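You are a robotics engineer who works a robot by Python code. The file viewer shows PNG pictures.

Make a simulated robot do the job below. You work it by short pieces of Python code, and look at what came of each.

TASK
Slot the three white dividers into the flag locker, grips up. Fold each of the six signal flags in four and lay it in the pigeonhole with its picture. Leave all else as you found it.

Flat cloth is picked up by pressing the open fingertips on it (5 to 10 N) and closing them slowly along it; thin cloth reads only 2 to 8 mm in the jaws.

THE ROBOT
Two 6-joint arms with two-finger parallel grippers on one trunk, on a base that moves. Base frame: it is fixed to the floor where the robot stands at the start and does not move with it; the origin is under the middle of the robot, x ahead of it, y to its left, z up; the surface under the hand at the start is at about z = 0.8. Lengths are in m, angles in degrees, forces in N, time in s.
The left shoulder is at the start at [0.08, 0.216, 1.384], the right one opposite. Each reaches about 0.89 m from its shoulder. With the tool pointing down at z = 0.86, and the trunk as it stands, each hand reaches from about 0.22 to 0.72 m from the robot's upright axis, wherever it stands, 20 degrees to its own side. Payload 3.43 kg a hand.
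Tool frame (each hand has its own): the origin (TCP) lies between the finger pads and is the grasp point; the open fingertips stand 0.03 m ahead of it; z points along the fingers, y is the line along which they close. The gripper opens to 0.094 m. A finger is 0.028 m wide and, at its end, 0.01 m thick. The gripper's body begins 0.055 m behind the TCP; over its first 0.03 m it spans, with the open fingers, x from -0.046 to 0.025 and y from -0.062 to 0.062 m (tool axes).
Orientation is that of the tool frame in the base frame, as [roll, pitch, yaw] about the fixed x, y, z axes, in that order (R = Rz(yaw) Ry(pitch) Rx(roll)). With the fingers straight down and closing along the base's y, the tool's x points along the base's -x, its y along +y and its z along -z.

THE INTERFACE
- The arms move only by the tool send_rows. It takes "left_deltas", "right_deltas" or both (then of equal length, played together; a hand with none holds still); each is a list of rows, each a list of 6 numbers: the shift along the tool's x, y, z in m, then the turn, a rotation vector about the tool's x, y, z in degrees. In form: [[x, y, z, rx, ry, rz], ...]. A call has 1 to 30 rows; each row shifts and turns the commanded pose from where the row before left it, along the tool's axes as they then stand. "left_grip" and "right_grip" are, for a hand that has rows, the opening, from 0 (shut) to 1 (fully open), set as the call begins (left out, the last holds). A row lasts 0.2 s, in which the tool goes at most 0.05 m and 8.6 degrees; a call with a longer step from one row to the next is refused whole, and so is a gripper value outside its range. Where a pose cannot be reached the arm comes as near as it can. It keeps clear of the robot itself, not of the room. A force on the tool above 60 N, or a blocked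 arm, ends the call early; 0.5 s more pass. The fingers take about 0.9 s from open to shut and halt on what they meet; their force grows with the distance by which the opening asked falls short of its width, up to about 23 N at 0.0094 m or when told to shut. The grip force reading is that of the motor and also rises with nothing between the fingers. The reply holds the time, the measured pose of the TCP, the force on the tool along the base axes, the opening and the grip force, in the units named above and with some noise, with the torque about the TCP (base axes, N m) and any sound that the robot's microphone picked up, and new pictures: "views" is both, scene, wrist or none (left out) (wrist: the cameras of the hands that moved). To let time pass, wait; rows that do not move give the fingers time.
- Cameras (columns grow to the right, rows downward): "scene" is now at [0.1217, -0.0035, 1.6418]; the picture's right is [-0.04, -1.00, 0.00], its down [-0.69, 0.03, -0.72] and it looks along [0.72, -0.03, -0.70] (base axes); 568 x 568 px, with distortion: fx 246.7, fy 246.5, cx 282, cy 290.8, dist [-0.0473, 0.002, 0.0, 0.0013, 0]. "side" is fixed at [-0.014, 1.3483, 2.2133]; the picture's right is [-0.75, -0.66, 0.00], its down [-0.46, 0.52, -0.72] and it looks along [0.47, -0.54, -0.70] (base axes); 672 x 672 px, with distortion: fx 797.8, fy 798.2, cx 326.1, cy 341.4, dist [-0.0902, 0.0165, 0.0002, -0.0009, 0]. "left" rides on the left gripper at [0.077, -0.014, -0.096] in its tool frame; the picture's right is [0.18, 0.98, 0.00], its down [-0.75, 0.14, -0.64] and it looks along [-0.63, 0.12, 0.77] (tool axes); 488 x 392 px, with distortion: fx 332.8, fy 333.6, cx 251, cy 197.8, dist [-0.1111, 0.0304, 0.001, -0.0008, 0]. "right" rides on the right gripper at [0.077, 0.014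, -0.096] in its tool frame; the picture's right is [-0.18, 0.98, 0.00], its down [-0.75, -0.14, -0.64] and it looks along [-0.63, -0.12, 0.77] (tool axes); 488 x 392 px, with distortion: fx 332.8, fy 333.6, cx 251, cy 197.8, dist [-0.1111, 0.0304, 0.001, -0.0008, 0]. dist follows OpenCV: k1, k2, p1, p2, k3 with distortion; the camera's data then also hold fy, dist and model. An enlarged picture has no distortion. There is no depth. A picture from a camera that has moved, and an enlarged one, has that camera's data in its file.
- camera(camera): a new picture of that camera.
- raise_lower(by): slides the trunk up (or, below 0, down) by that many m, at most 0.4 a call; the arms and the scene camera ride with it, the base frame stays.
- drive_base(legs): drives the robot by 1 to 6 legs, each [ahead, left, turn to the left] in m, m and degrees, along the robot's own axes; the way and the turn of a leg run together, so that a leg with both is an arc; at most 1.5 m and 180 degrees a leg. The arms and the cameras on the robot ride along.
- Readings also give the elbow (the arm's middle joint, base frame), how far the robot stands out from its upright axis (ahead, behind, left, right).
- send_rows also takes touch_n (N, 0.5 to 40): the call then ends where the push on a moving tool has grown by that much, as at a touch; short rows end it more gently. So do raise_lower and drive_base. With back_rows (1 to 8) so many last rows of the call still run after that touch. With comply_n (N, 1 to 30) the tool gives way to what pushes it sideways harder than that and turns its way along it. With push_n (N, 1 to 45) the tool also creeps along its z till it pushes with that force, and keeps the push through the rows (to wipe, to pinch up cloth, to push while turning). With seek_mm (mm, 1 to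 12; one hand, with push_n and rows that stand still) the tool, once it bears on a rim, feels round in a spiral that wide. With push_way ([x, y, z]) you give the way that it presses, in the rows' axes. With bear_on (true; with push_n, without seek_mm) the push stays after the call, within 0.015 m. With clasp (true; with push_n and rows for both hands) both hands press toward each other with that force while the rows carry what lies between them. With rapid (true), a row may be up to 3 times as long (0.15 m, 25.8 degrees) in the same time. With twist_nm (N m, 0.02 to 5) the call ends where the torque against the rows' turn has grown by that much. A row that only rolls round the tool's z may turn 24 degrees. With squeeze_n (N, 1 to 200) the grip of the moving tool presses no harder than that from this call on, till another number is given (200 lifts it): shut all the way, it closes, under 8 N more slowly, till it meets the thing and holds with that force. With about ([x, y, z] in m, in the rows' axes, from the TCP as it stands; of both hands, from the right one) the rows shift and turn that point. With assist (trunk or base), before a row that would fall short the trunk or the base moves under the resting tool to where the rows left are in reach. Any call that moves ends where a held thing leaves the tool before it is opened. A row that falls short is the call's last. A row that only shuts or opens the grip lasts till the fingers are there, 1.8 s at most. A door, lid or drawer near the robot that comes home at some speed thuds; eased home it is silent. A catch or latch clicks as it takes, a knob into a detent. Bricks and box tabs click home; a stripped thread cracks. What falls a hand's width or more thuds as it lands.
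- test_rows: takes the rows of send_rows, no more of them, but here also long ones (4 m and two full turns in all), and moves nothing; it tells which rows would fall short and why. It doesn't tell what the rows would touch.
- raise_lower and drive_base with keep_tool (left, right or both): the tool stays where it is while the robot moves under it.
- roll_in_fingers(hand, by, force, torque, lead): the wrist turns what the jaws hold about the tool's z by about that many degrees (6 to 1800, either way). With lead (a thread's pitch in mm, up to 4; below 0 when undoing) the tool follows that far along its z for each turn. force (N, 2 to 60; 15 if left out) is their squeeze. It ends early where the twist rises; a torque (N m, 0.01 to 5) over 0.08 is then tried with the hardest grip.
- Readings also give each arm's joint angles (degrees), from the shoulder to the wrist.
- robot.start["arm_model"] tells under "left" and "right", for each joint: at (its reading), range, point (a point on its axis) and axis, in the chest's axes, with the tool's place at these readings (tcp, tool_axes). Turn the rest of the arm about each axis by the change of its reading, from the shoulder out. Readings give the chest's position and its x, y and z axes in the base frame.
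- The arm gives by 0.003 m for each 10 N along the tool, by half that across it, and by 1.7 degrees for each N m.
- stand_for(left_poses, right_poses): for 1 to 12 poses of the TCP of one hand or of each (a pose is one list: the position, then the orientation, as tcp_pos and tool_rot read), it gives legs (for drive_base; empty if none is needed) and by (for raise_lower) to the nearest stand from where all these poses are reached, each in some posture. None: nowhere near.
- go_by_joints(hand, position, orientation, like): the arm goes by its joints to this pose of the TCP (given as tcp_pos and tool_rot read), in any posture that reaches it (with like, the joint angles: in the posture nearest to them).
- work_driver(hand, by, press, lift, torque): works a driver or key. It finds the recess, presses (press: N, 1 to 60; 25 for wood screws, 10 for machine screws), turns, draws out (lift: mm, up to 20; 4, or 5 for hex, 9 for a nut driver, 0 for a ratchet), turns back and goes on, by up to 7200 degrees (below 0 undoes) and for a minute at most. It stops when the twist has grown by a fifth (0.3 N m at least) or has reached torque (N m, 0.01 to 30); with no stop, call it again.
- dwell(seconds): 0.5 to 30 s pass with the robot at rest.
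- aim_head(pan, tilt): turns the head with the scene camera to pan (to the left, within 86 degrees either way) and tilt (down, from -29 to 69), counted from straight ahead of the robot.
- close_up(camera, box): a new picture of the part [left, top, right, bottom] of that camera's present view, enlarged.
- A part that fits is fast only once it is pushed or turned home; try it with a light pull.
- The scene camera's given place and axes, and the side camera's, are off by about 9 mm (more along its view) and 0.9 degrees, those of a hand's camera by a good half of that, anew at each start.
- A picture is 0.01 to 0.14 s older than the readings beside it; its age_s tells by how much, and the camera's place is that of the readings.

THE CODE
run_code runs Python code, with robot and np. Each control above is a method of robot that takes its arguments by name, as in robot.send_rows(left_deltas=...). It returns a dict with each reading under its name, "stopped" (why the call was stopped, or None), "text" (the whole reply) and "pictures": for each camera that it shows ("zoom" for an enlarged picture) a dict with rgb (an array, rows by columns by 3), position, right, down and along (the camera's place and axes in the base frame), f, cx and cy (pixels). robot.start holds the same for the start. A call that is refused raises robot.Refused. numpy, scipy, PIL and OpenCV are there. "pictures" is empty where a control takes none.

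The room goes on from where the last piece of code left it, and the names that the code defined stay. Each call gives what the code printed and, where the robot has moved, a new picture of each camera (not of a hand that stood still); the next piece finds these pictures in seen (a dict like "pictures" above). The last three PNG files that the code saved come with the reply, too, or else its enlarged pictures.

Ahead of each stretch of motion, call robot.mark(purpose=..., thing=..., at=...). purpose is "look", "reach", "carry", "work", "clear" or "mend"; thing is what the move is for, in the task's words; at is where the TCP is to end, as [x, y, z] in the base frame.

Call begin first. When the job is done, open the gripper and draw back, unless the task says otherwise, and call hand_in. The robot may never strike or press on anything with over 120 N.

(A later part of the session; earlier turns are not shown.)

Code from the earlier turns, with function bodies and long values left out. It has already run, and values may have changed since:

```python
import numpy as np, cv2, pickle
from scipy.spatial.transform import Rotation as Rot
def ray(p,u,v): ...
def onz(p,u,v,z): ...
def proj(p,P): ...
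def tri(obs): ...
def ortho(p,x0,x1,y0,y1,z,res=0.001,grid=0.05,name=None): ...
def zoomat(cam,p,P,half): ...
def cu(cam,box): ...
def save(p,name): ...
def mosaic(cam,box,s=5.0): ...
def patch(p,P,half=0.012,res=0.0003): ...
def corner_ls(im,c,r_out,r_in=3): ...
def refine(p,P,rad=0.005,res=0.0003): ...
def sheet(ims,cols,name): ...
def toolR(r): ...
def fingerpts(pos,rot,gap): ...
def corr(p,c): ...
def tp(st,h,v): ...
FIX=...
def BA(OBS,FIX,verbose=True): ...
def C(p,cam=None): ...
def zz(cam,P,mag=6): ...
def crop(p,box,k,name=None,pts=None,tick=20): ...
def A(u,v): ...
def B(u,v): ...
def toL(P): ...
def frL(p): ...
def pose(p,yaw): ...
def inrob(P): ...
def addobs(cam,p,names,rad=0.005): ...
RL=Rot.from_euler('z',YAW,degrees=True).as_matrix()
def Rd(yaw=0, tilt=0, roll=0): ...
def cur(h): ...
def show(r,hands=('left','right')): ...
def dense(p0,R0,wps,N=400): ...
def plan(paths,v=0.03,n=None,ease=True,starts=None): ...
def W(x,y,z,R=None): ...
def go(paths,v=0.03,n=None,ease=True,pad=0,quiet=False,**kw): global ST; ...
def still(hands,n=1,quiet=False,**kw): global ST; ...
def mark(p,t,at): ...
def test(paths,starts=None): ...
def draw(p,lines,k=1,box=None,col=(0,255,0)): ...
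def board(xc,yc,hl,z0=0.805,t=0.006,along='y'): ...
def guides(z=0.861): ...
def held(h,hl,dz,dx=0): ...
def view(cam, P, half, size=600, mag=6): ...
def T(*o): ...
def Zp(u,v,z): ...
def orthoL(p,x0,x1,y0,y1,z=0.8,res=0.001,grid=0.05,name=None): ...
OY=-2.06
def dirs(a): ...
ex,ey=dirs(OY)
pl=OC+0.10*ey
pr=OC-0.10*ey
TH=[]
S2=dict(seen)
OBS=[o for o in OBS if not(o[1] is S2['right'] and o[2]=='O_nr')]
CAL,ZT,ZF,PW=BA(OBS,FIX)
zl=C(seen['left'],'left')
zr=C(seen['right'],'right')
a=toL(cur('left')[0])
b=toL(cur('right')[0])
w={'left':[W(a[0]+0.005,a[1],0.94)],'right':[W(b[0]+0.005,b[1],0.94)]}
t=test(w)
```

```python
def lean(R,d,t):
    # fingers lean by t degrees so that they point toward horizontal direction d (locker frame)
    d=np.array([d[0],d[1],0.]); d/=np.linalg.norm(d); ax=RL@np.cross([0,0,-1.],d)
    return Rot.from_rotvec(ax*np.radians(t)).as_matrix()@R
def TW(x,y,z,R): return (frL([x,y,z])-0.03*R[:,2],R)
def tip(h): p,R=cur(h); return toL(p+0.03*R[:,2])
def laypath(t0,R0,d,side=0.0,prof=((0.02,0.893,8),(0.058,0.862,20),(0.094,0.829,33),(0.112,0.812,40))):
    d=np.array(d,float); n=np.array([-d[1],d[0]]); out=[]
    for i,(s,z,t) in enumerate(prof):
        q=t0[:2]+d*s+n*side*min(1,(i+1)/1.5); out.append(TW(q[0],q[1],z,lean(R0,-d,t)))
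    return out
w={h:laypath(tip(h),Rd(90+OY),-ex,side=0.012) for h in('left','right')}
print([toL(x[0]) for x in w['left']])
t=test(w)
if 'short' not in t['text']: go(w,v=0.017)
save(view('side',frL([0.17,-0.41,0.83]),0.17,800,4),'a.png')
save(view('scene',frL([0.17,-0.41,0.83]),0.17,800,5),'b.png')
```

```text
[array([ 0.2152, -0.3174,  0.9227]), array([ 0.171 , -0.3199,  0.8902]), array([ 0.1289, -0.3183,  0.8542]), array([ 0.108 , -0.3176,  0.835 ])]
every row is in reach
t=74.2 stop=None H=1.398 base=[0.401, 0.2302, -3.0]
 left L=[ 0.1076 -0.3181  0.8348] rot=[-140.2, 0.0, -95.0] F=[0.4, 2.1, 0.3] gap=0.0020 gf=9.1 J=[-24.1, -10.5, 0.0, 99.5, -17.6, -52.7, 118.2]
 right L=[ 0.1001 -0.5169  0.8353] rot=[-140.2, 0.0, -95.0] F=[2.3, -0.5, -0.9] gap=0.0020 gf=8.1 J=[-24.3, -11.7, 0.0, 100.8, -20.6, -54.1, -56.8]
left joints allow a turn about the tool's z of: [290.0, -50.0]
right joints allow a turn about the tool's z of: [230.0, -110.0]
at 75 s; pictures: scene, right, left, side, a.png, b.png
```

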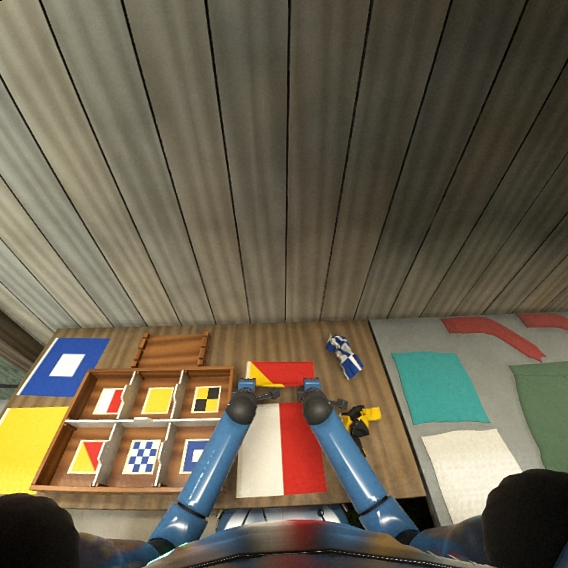

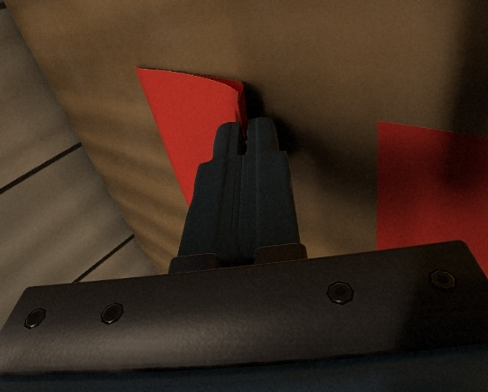

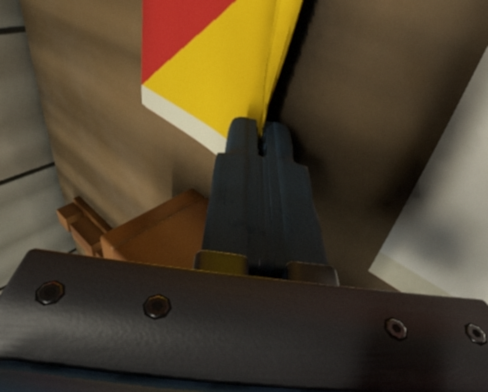

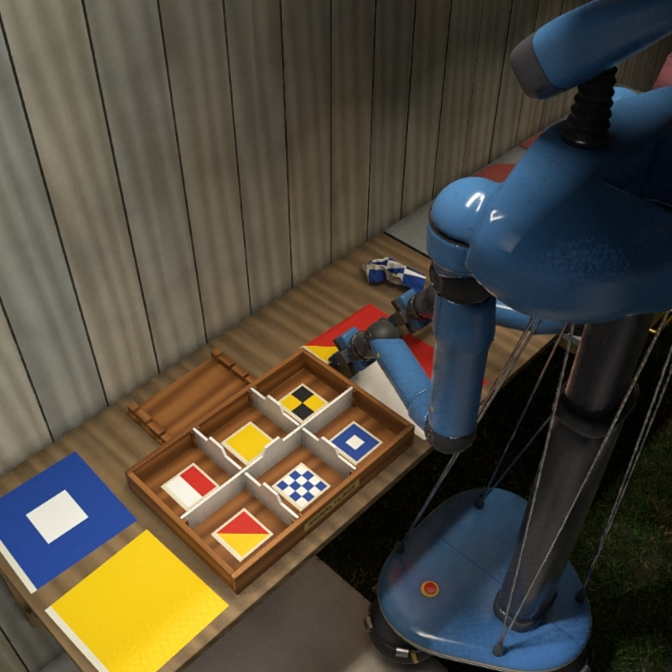

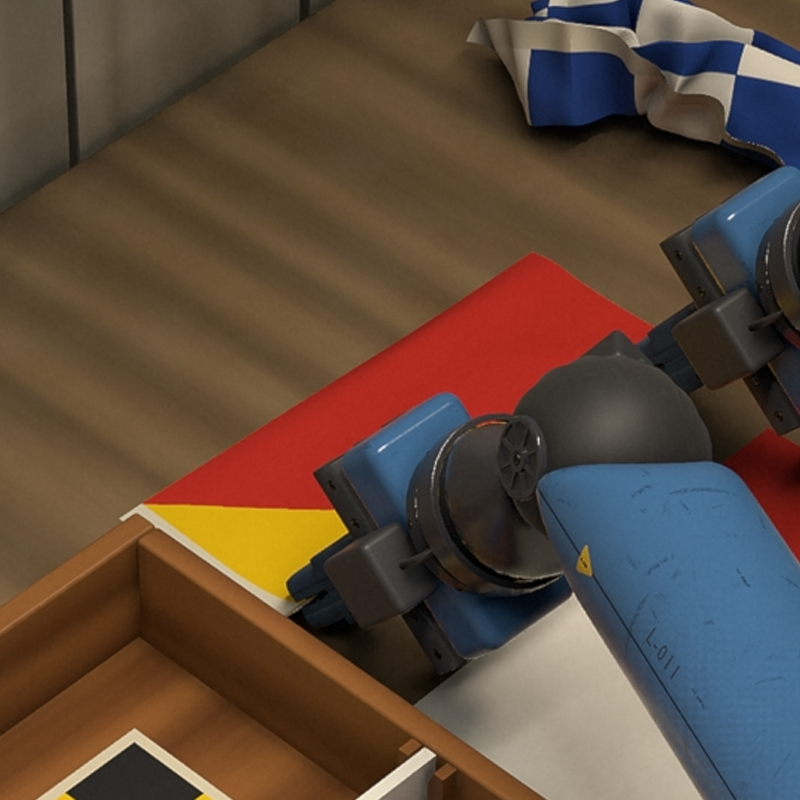

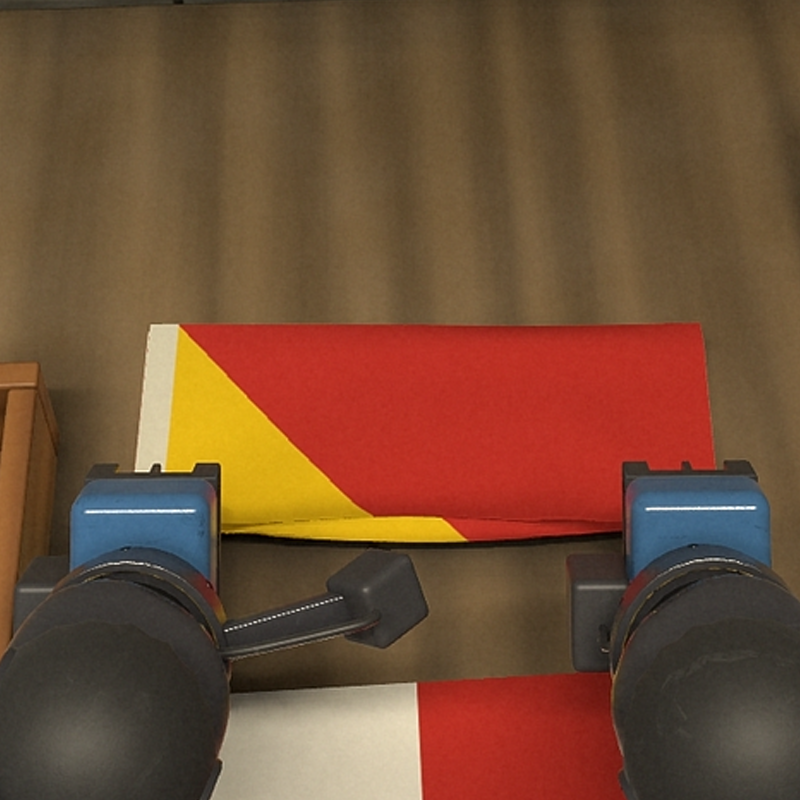

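```python
mark('clear','red and yellow signal flag',[0.075,-0.32,0.885])
still(['left','right'],1,quiet=True,left_grip=0.16,right_grip=0.16)
w={}
for h in('left','right'):
    p,R=cur(h); w[h]=[(p-0.03*R[:,2]+RL@np.array([-0.004,0,0]),R),(p-0.045*R[:,2]+np.array([0,0,0.025]),lean(Rd(90+OY),ex,30))]
go(w,v=0.015)
save(view('side',frL([0.17,-0.41,0.83]),0.17,800,4),'a.png')
def top(P,half,res=0.0005,name='b.png',cam='scene',z=0.802,mag=None):
    p=robot.camera(camera=cam)['pictures'][cam]; q=C(p,cam)
    cs=np.array([frL([P[0]+a*half,P[1]+b*half,z]) for a in(1,-1) for b in(1,-1)]); uv=proj(q,cs)
    h,w=p['rgb'].shape[:2]; c=(uv.min(0)+uv.max(0))/2; s=min(max((uv.max(0)-uv.min(0)).max()/2+2,w/12),w/2)
    c=np.clip(c,s,w-s); zp=C(cu(cam,[c[0]-s,c[1]-s,c[0]+s,c[1]+s]),cam)
    orthoL(zp,P[0]-half,P[0]+half,P[1]-half,P[1]+half,z,res,0.05,name)
    global TOP; TOP=(P[0]+half,P[1]+half,res,zp,z); return zp
def px(u,v): return np.array([TOP[0]-v*TOP[2],TOP[1]-u*TOP[2]])
top([0.16,-0.42],0.18);
```

```text
t=78.0 stop=None H=1.398 base=[0.401, 0.2302, -3.0]
 left L=[ 0.0786 -0.3167  0.8955] rot=[-149.9, -0.2, -95.0] F=[0.8, 0.5, -4.3] gap=0.0150 gf=0.0 J=[-24.0, -10.7, 0.0, 114.2, -11.0, -75.5, 112.1]
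 right L=[ 0.0712 -0.5159  0.8949] rot=[-149.9, 0.1, -94.9] F=[0.1, -0.8, -2.9] gap=0.0150 gf=0.1 J=[-24.3, -12.0, 0.0, 115.3, -13.2, -76.1, -63.7]
left joints allow a turn about the tool's z of: [280.0, -60.0]
right joints allow a turn about the tool's z of: [230.0, -100.0]
at 78 s; pictures: scene, right, left, side, a.png, b.png
```

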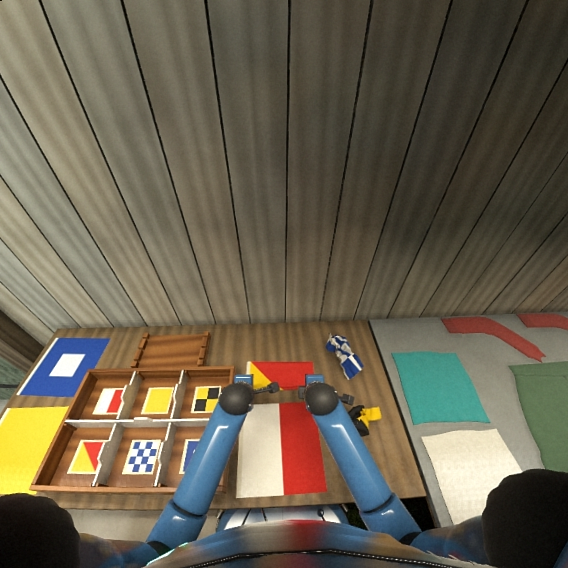

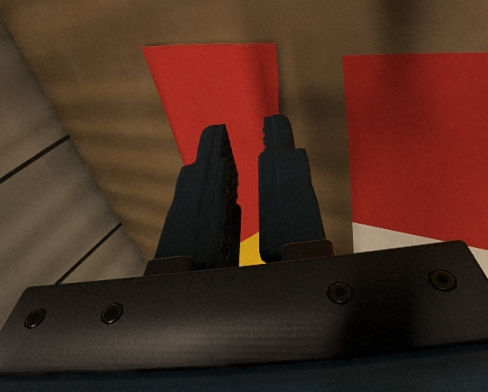

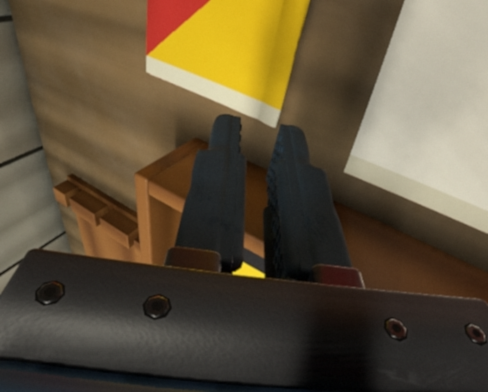

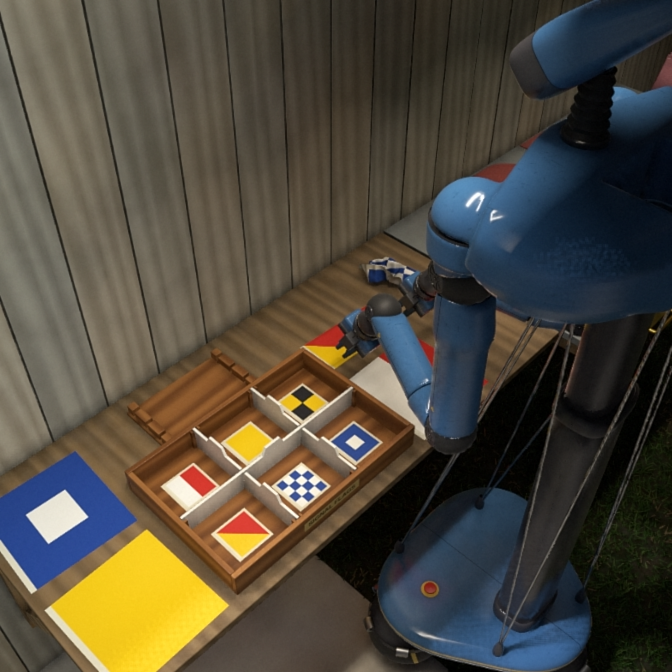

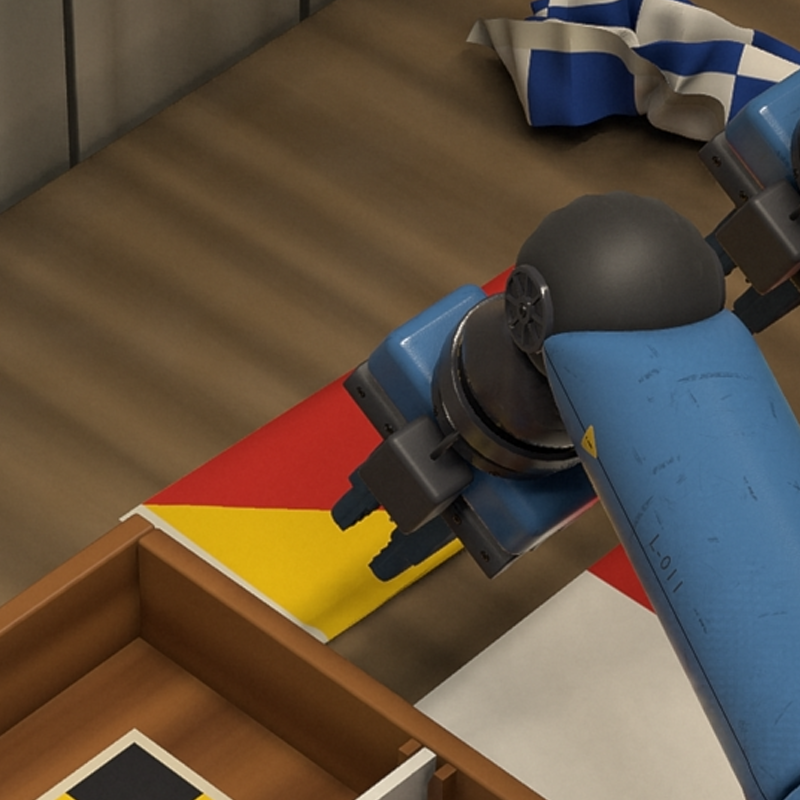

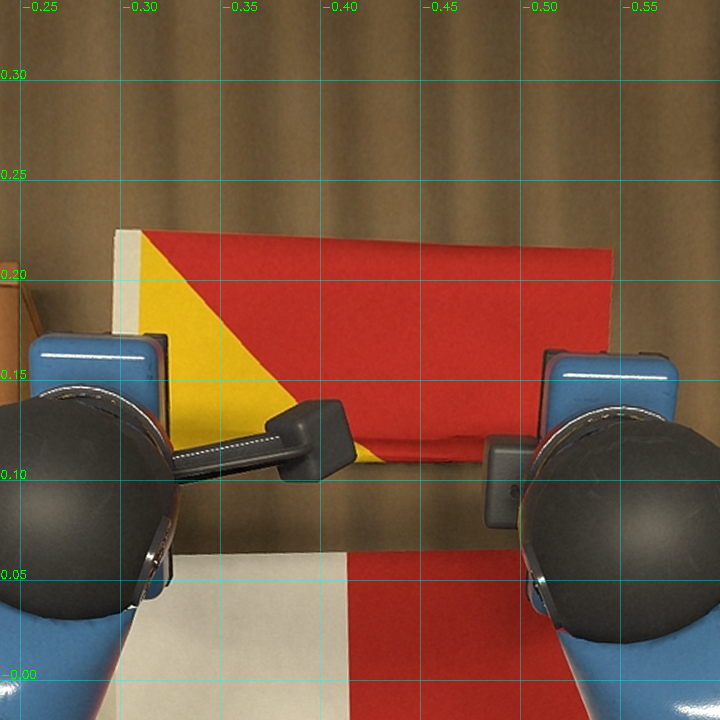

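```python
HC=(toL(PW['H_fr'])+toL(PW['H_nl']))[:2]/2; d=(toL(PW['H_fr'])-toL(PW['H_nr'])); HY=np.degrees(np.arctan2(d[1],d[0])); print(HC,HY)
hx,hy=dirs(HY); hl=HC+0.10*hy; hr=HC-0.10*hy
c=np.array([0.157,-0.4193]); sy=-2.3
mark('reach','red and yellow signal flag',[c[0],c[1],0.832])
w={'left':[W(0.11,-0.345,0.905,lean(Rd(55),ex,15)),W(c[0],c[1],0.885,Rd(sy)),W(c[0],c[1],0.838)],
   'right':[W(0.02,-0.53,0.90,lean(Rd(90),ex,15)),W(hr[0],hr[1],0.895,Rd(90+HY)),W(hr[0],hr[1],0.895)]}
t=test(w)
if 'short' not in t['text']:
    go(w,v=0.04,left_grip=0.75,right_grip=0.6)
    still(['left'],7,push_n=8)
```

```text
[-0.06   -0.4102] 1.0102736046545457
every row is in reach
t=81.6 stop=None H=1.398 base=[0.401, 0.2302, -3.0]
 left L=[ 0.1565 -0.4194  0.8365] rot=[179.6, -0.2, 174.5] F=[0.2, 2.3, 1.1] gap=0.0708 gf=0.1 J=[-26.9, 23.7, 0.0, 66.0, -0.2, -90.0, 24.4]
 right L=[-0.0579 -0.5093  0.895 ] rot=[180.0, -0.3, -92.5] F=[0.5, -0.3, -0.5] gap=0.0562 gf=0.1 J=[-27.7, -14.7, 0.0, 122.6, -0.3, -108.1, -62.9]
left joints allow a turn about the tool's z of: [190.0, -140.0]
right joints allow a turn about the tool's z of: [230.0, -110.0]
t=83.4 stop=None H=1.398 base=[0.401, 0.2302, -3.0]
 left L=[ 0.1569 -0.4195  0.8312] rot=[179.9, 0.0, 174.5] F=[0.7, 3.2, 7.3] gap=0.0708 gf=0.0 J=[-26.8, 23.9, 0.0, 64.7, -0.1, -88.6, 24.4]
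left_mean force: [0.96, 2.97, 5.57]
right_mean force: [0.52, -0.24, -0.53]
left joints allow a turn about the tool's z of: [190.0, -140.0]
at 84 s; pictures: scene, right, left, side
```

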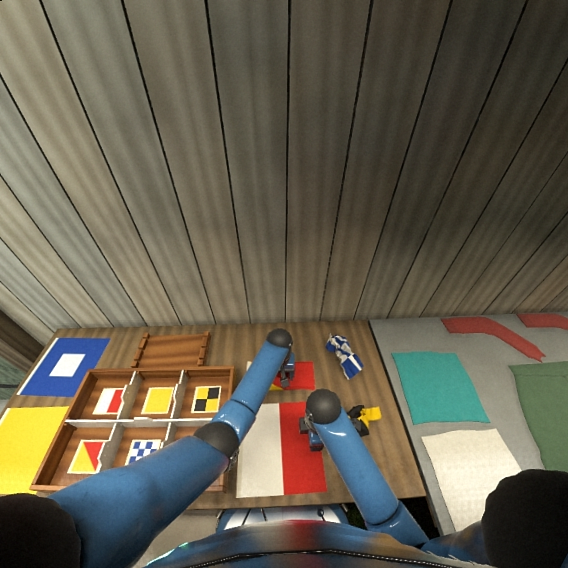

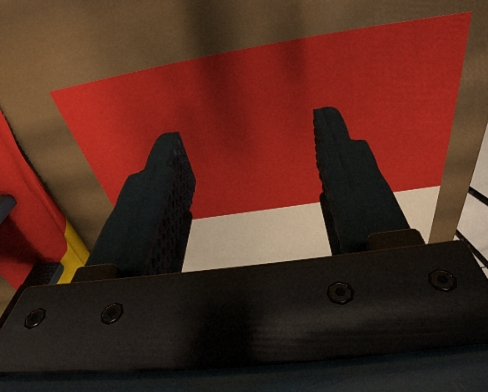

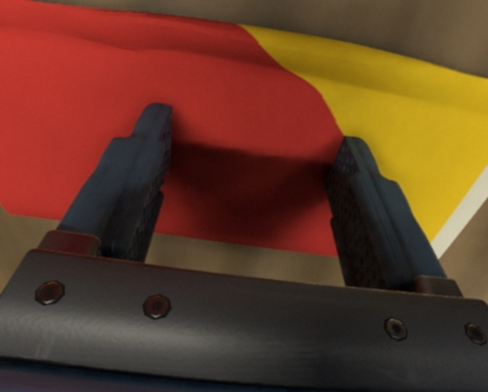

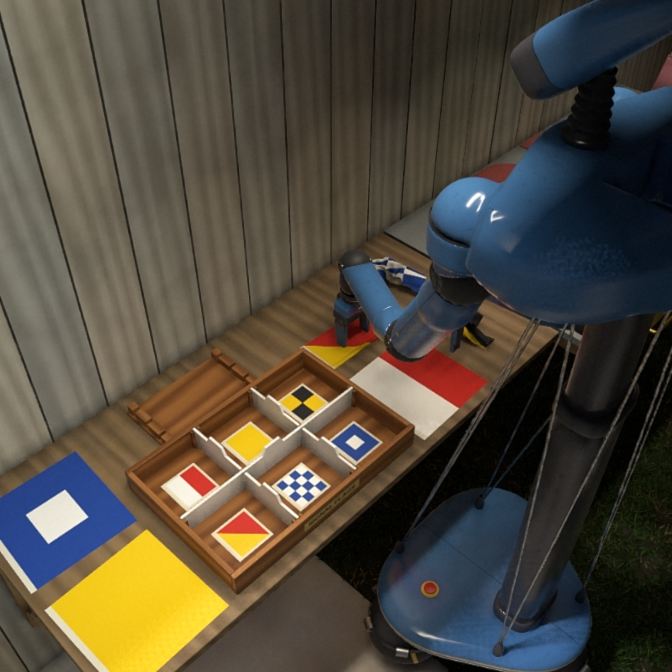

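```python
mark('work','red and yellow signal flag',[c[0],c[1],0.831])
still(['left'],3,push_n=8,left_grip=0.0,squeeze_n=7.5)
save(view('side',frL([0.16,-0.42,0.82]),0.15,800,5),'a.png')
save(view('scene',frL([0.16,-0.42,0.82]),0.15,800,5),'b.png')
```

```text
t=89.4 stop=None H=1.398 base=[0.401, 0.2302, -3.0]
 left L=[ 0.1568 -0.4198  0.8312] rot=[179.8, 0.3, 174.5] F=[0.1, 0.8, 7.8] gap=0.0022 gf=7.3 J=[-26.9, 23.7, 0.0, 64.9, -0.3, -88.5, 24.4]
left_mean force: [0.09, 0.72, 7.98]
right_mean force: [0.11, 1.0, -0.7]
left joints allow a turn about the tool's z of: [190.0, -140.0]
at 90 s; pictures: scene, left, side, a.png, b.png
```

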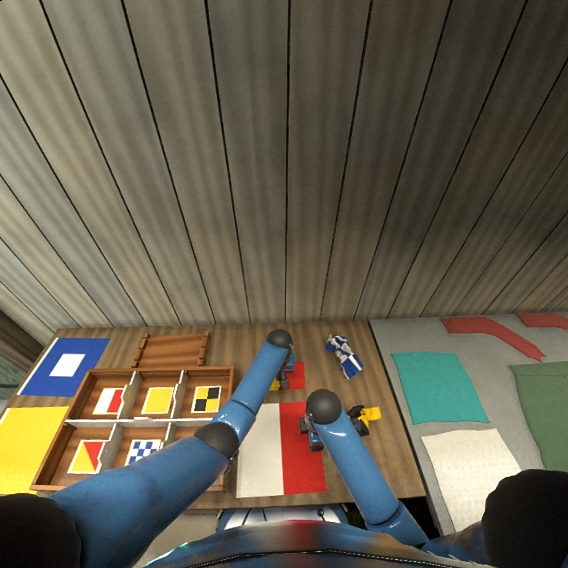

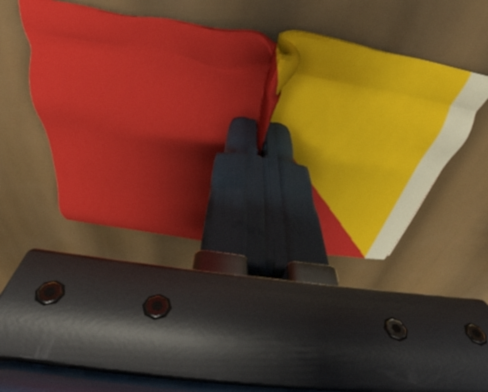

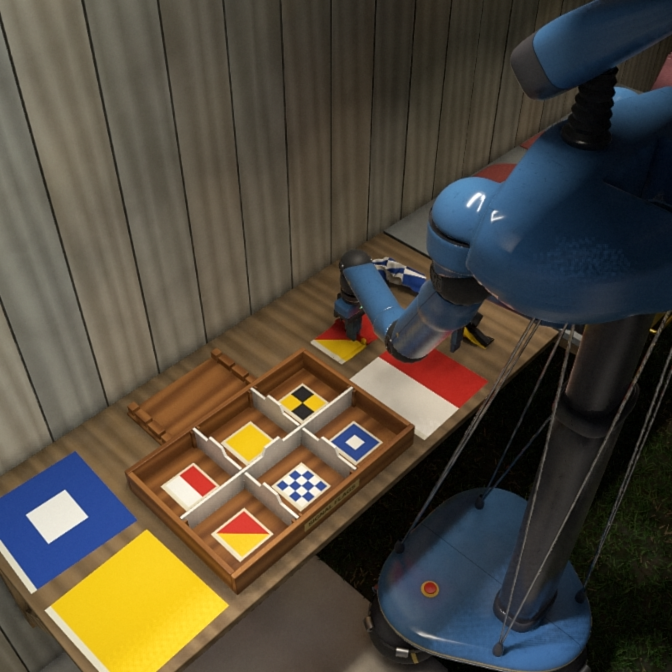

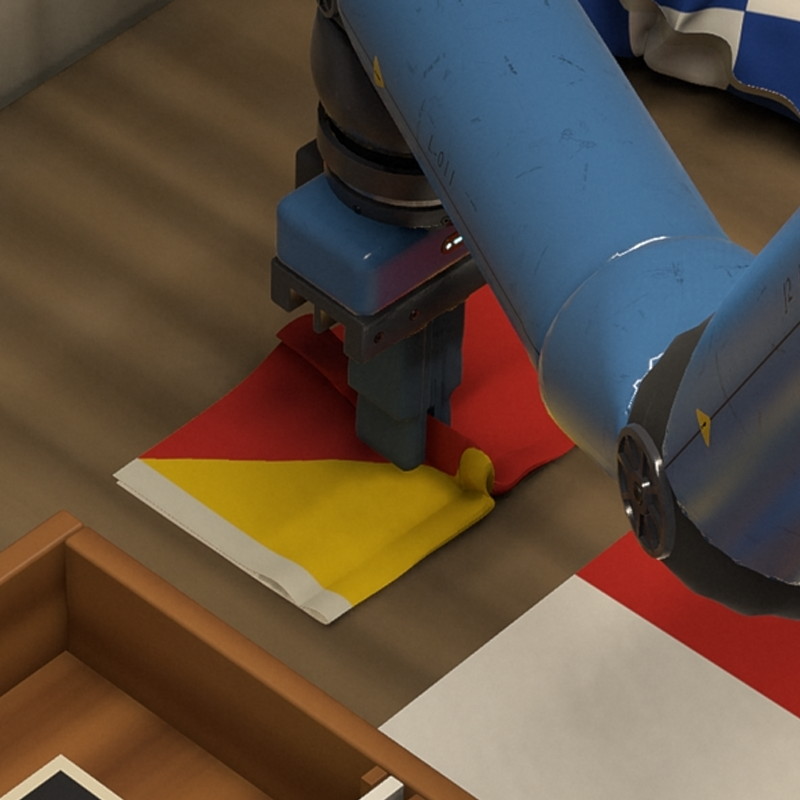

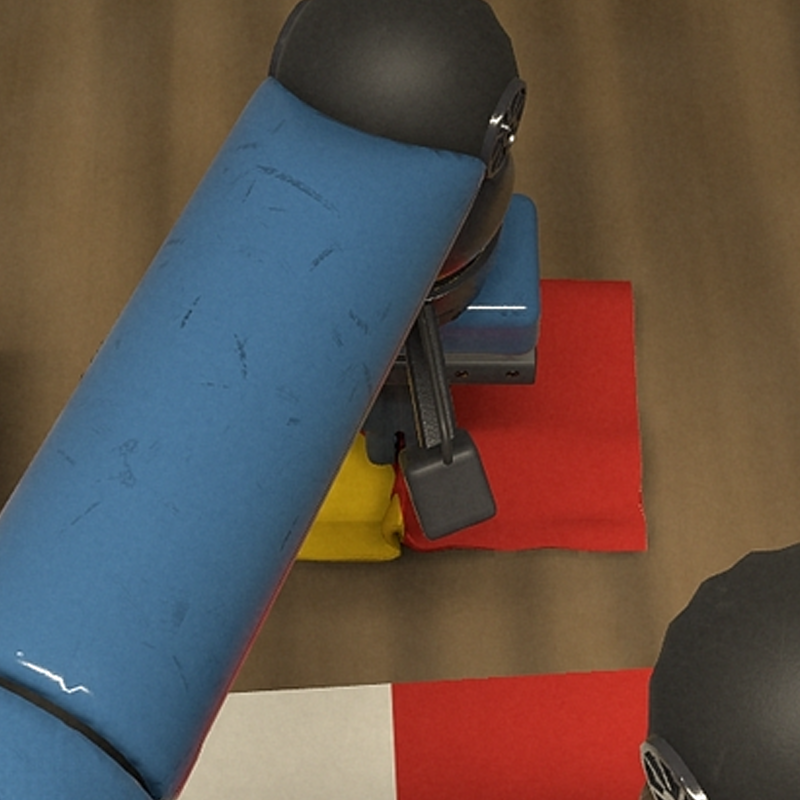

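```python
mark('carry','red and yellow signal flag',[-0.11,0.1675,0.845])
ST=robot.raise_lower(by=0.09)
w={'left':[W(0.15,-0.41,0.98,Rd(sy)),W(0.115,-0.35,1.022,Rd(15))]}
t=test(w)
if 'short' not in t['text']: go(w,v=0.025,left_grip=0.0,squeeze_n=200)
P=cur('left')[0]+[0,0,-0.06]
save(view('side',P,0.12,800,6),'a.png')
save(view('scene',P,0.12,800,5),'b.png')
```

```text
every row is in reach
t=93.8 stop=None H=1.488 base=[0.401, 0.2302, -3.0]
 left L=[ 0.115  -0.3495  1.0221] rot=[-179.8, -0.4, -168.2] F=[1.1, 0.4, -0.8] gap=0.0020 gf=23.3 J=[-20.7, 13.6, 0.0, 98.0, 0.4, -111.8, 35.7]
left joints allow a turn about the tool's z of: [200.0, -130.0]
at 95 s; pictures: scene, right, left, side, a.png, b.png
```

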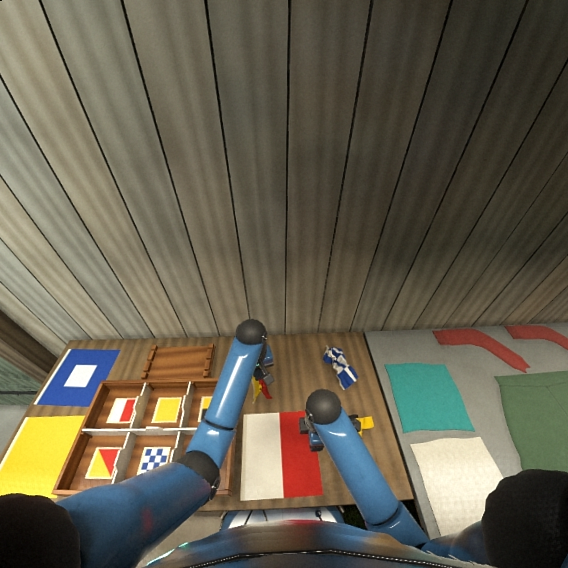

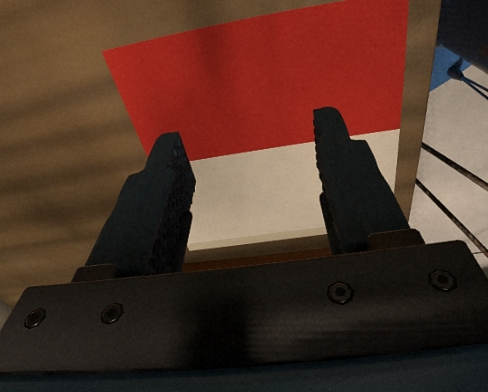

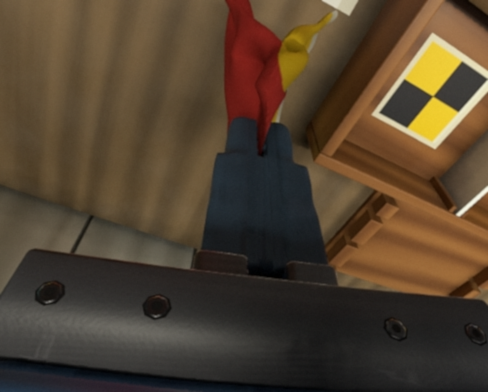

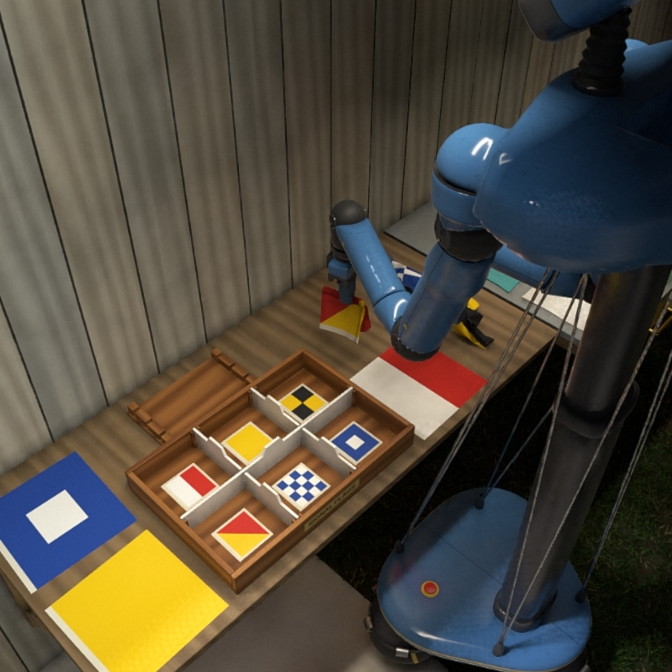

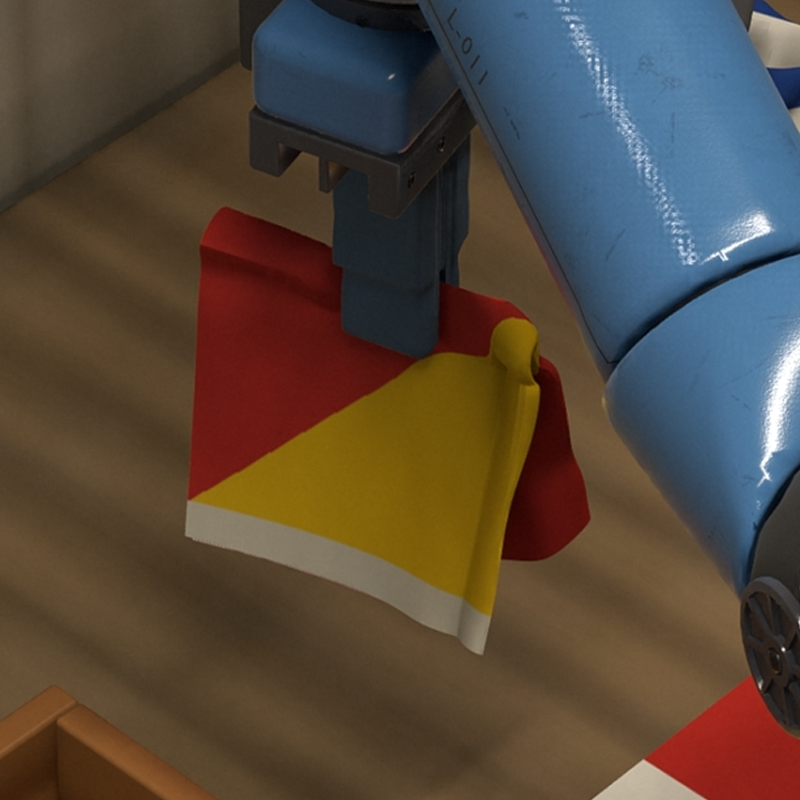

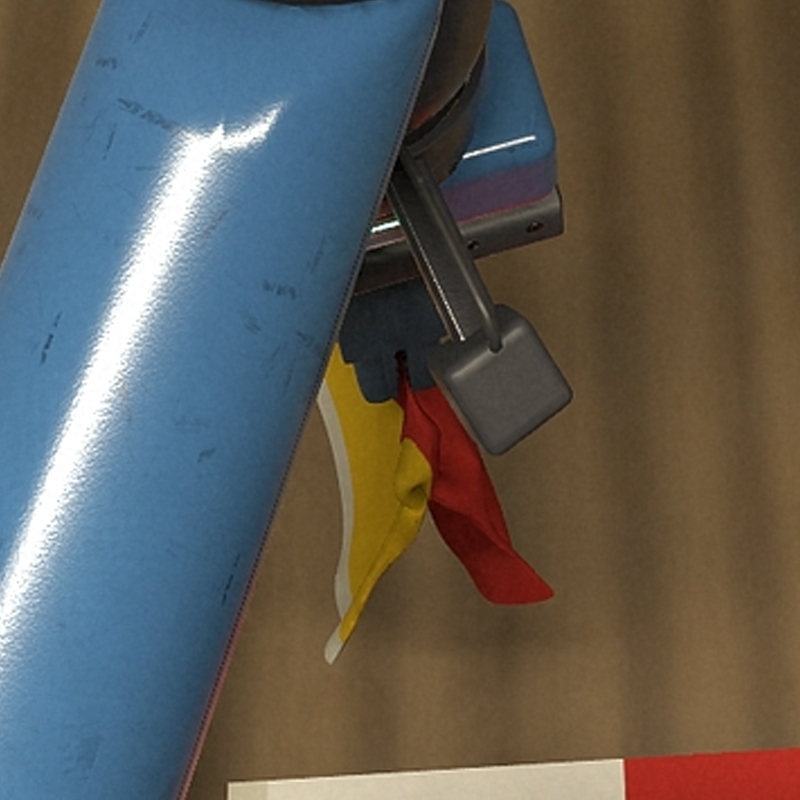

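```python
X=np.array([1.,0]); Y=np.array([0,1.]); yc=0.165
w1={'left':[TW(0.08,-0.1,0.992,Rd(50)),TW(0.05,0.11,0.99,lean(Rd(85),X,8)),TW(0.03,yc,0.962,lean(Rd(90),X,18))]}
w2={'left':[TW(-0.023,yc,0.915,lean(Rd(90),X,25)),TW(-0.058,yc,0.885,lean(Rd(90),X,25))]}
w3={'left':[TW(-0.088,yc,0.85,lean(Rd(90),X,25)),TW(-0.111,yc,0.82,lean(Rd(90),X,25))]}
t=test({'left':w1['left']+w2['left']+w3['left']})
if 'short' not in t['text']:
    go(w1,v=0.04,quiet=True); go(w2,v=0.018)
P=frL([-0.06,0.165,0.85])
save(view('side',P,0.14,800,5),'a.png')
save(view('scene',P,0.14,800,5),'b.png')
```

```text
every row is in reach
t=103.8 stop=None H=1.488 base=[0.401, 0.2302, -3.0]
 left L=[-0.0701  0.1644  0.9117] rot=[-155.0, -0.3, -93.3] F=[0.2, 2.5, -1.0] gap=0.0020 gf=23.1 J=[70.2, 4.7, 0.0, 86.1, 23.8, -82.9, 18.3]
left joints allow a turn about the tool's z of: [190.0, -150.0]
at 105 s; pictures: scene, left, side, a.png, b.png
```

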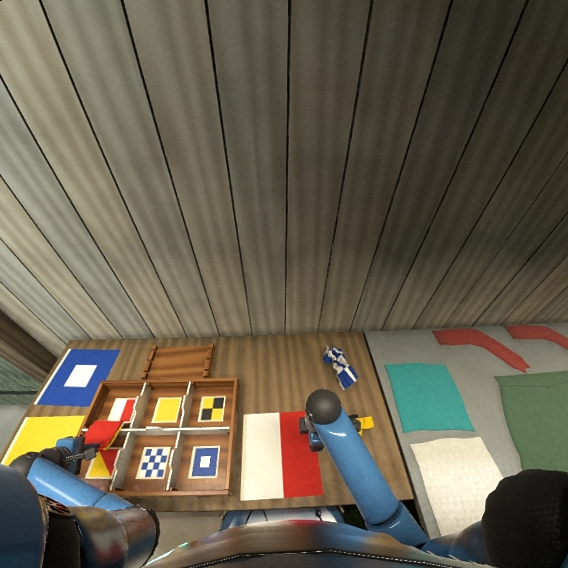

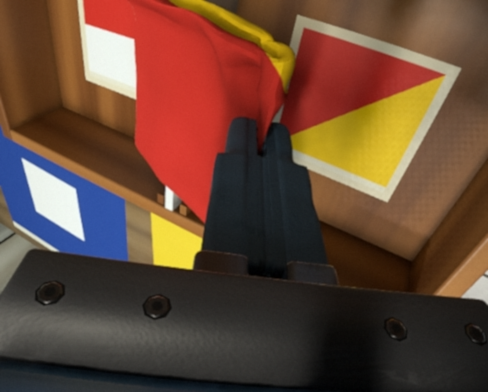

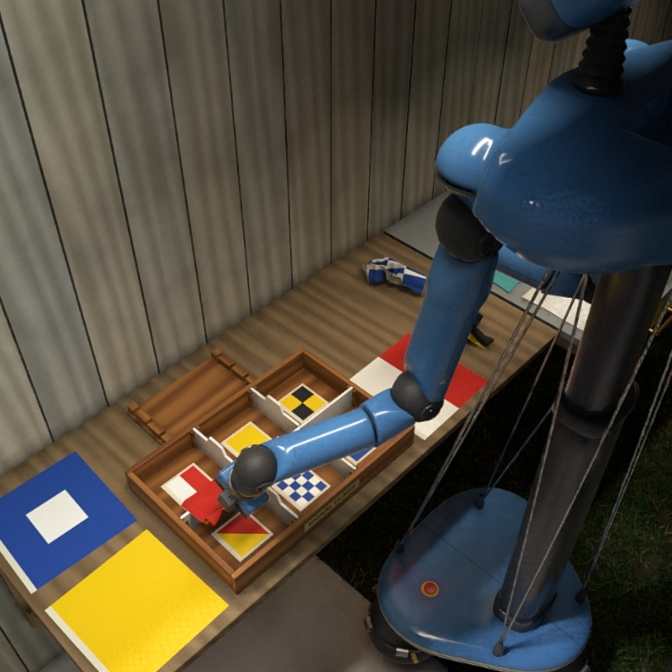

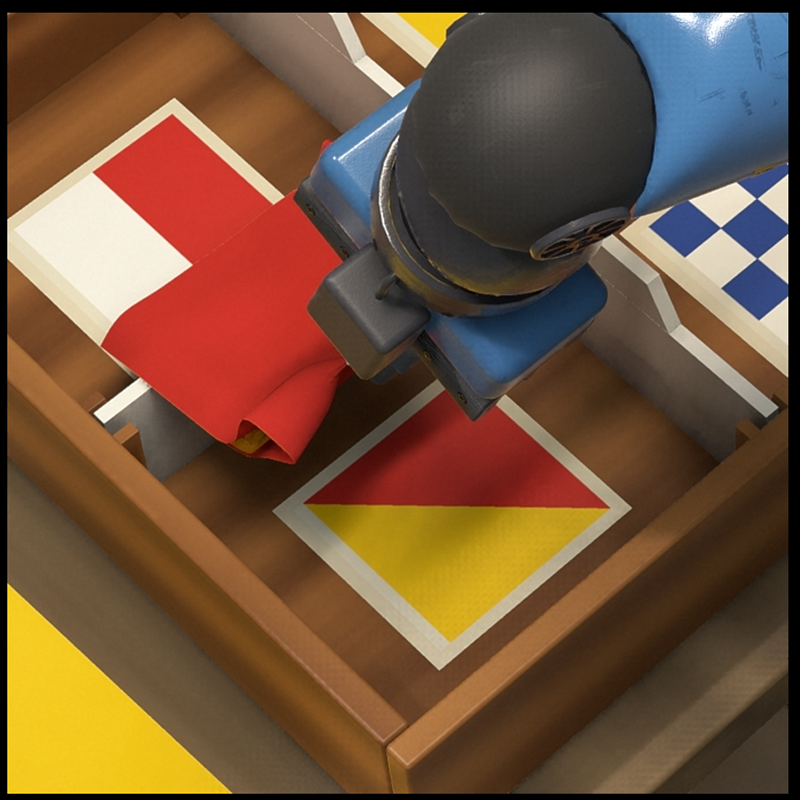

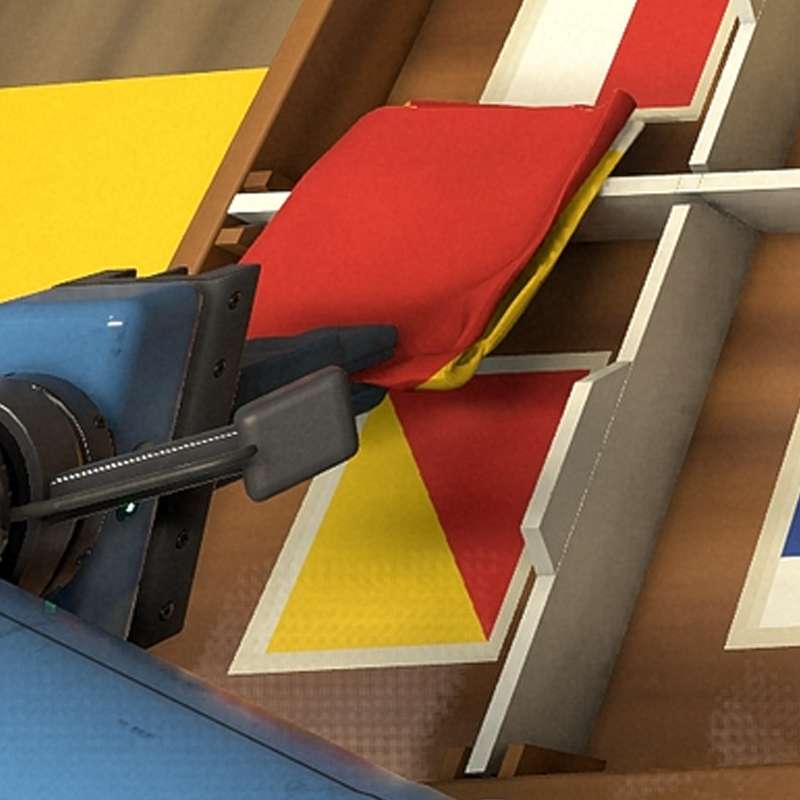

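```python
w3={'left':[TW(-0.094,yc,0.855,lean(Rd(90),X,25)),TW(-0.112,yc,0.821,lean(Rd(90),X,25))]}
go(w3,v=0.012)
P=frL([-0.07,0.165,0.83])
save(view('side',P,0.14,800,4.5),'a.png')
save(view('scene',P,0.14,800,5),'b.png')
```

```text
t=106.7 stop=None H=1.488 base=[0.401, 0.2302, -3.0]
 left L=[-0.1247  0.1654  0.8479] rot=[-154.9, 0.2, -92.8] F=[1.7, 2.7, -1.1] gap=0.0020 gf=22.6 J=[78.2, 4.2, 0.0, 75.0, 25.4, -75.0, 6.2]
left joints allow a turn about the tool's z of: [170.0, -160.0]
at 107 s; pictures: scene, left, side, a.png, b.png
```

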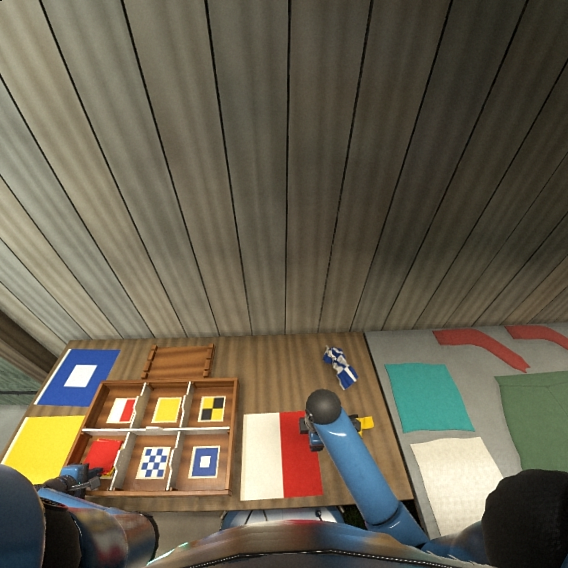

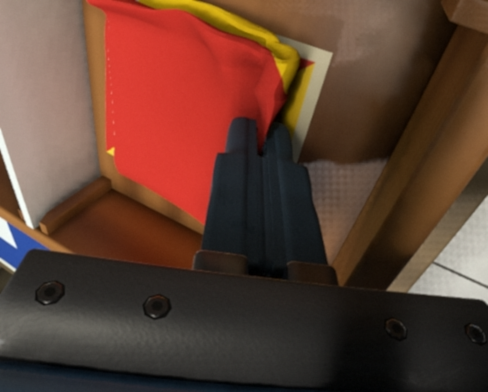

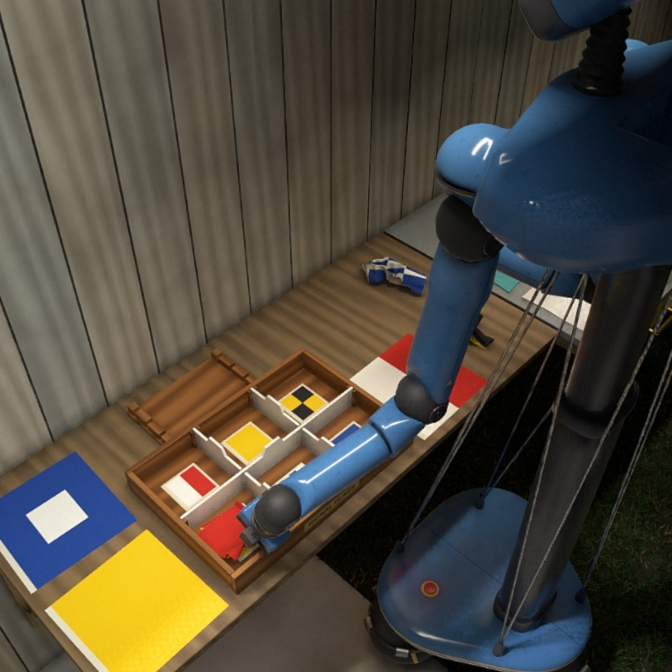

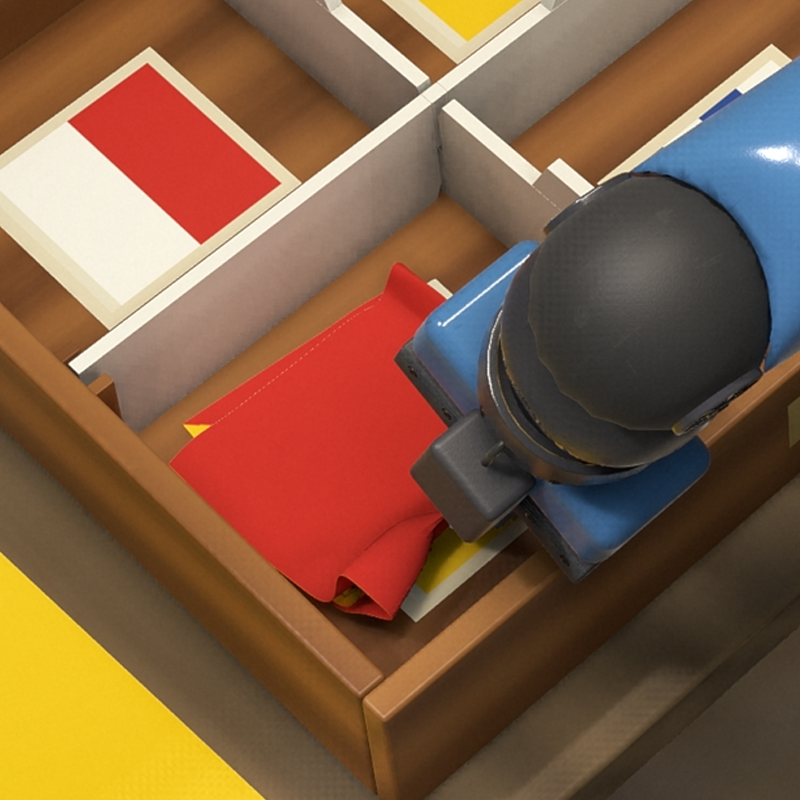

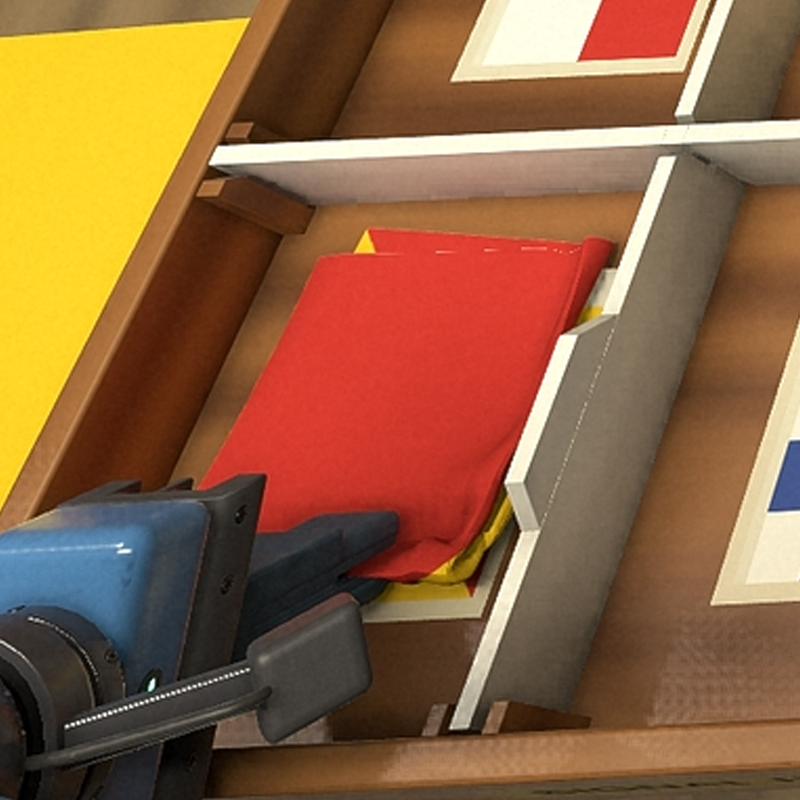

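```python
mark('clear','red and yellow signal flag',[-0.13,0.15,0.93])
still(['left'],1,quiet=True,left_grip=0.14)
p,R=cur('left')
go({'left':[(p-0.028*R[:,2],R),TW(-0.122,0.16,0.90,lean(Rd(90),X,15))]},v=0.016)
P=frL([-0.08,0.165,0.82])
save(view('side',P,0.12,800,5),'a.png')
save(view('scene',P,0.12,800,5),'b.png')
```

```text
t=109.4 stop=None H=1.488 base=[0.401, 0.2302, -3.0]
 left L=[-0.1297  0.16    0.9288] rot=[-164.8, -0.4, -93.1] F=[1.5, -0.3, -4.4] gap=0.0132 gf=0.1 J=[73.9, 2.5, 0.0, 94.1, 14.7, -92.5, 17.3]
left joints allow a turn about the tool's z of: [190.0, -150.0]
at 109 s; pictures: scene, left, side, a.png, b.png
```

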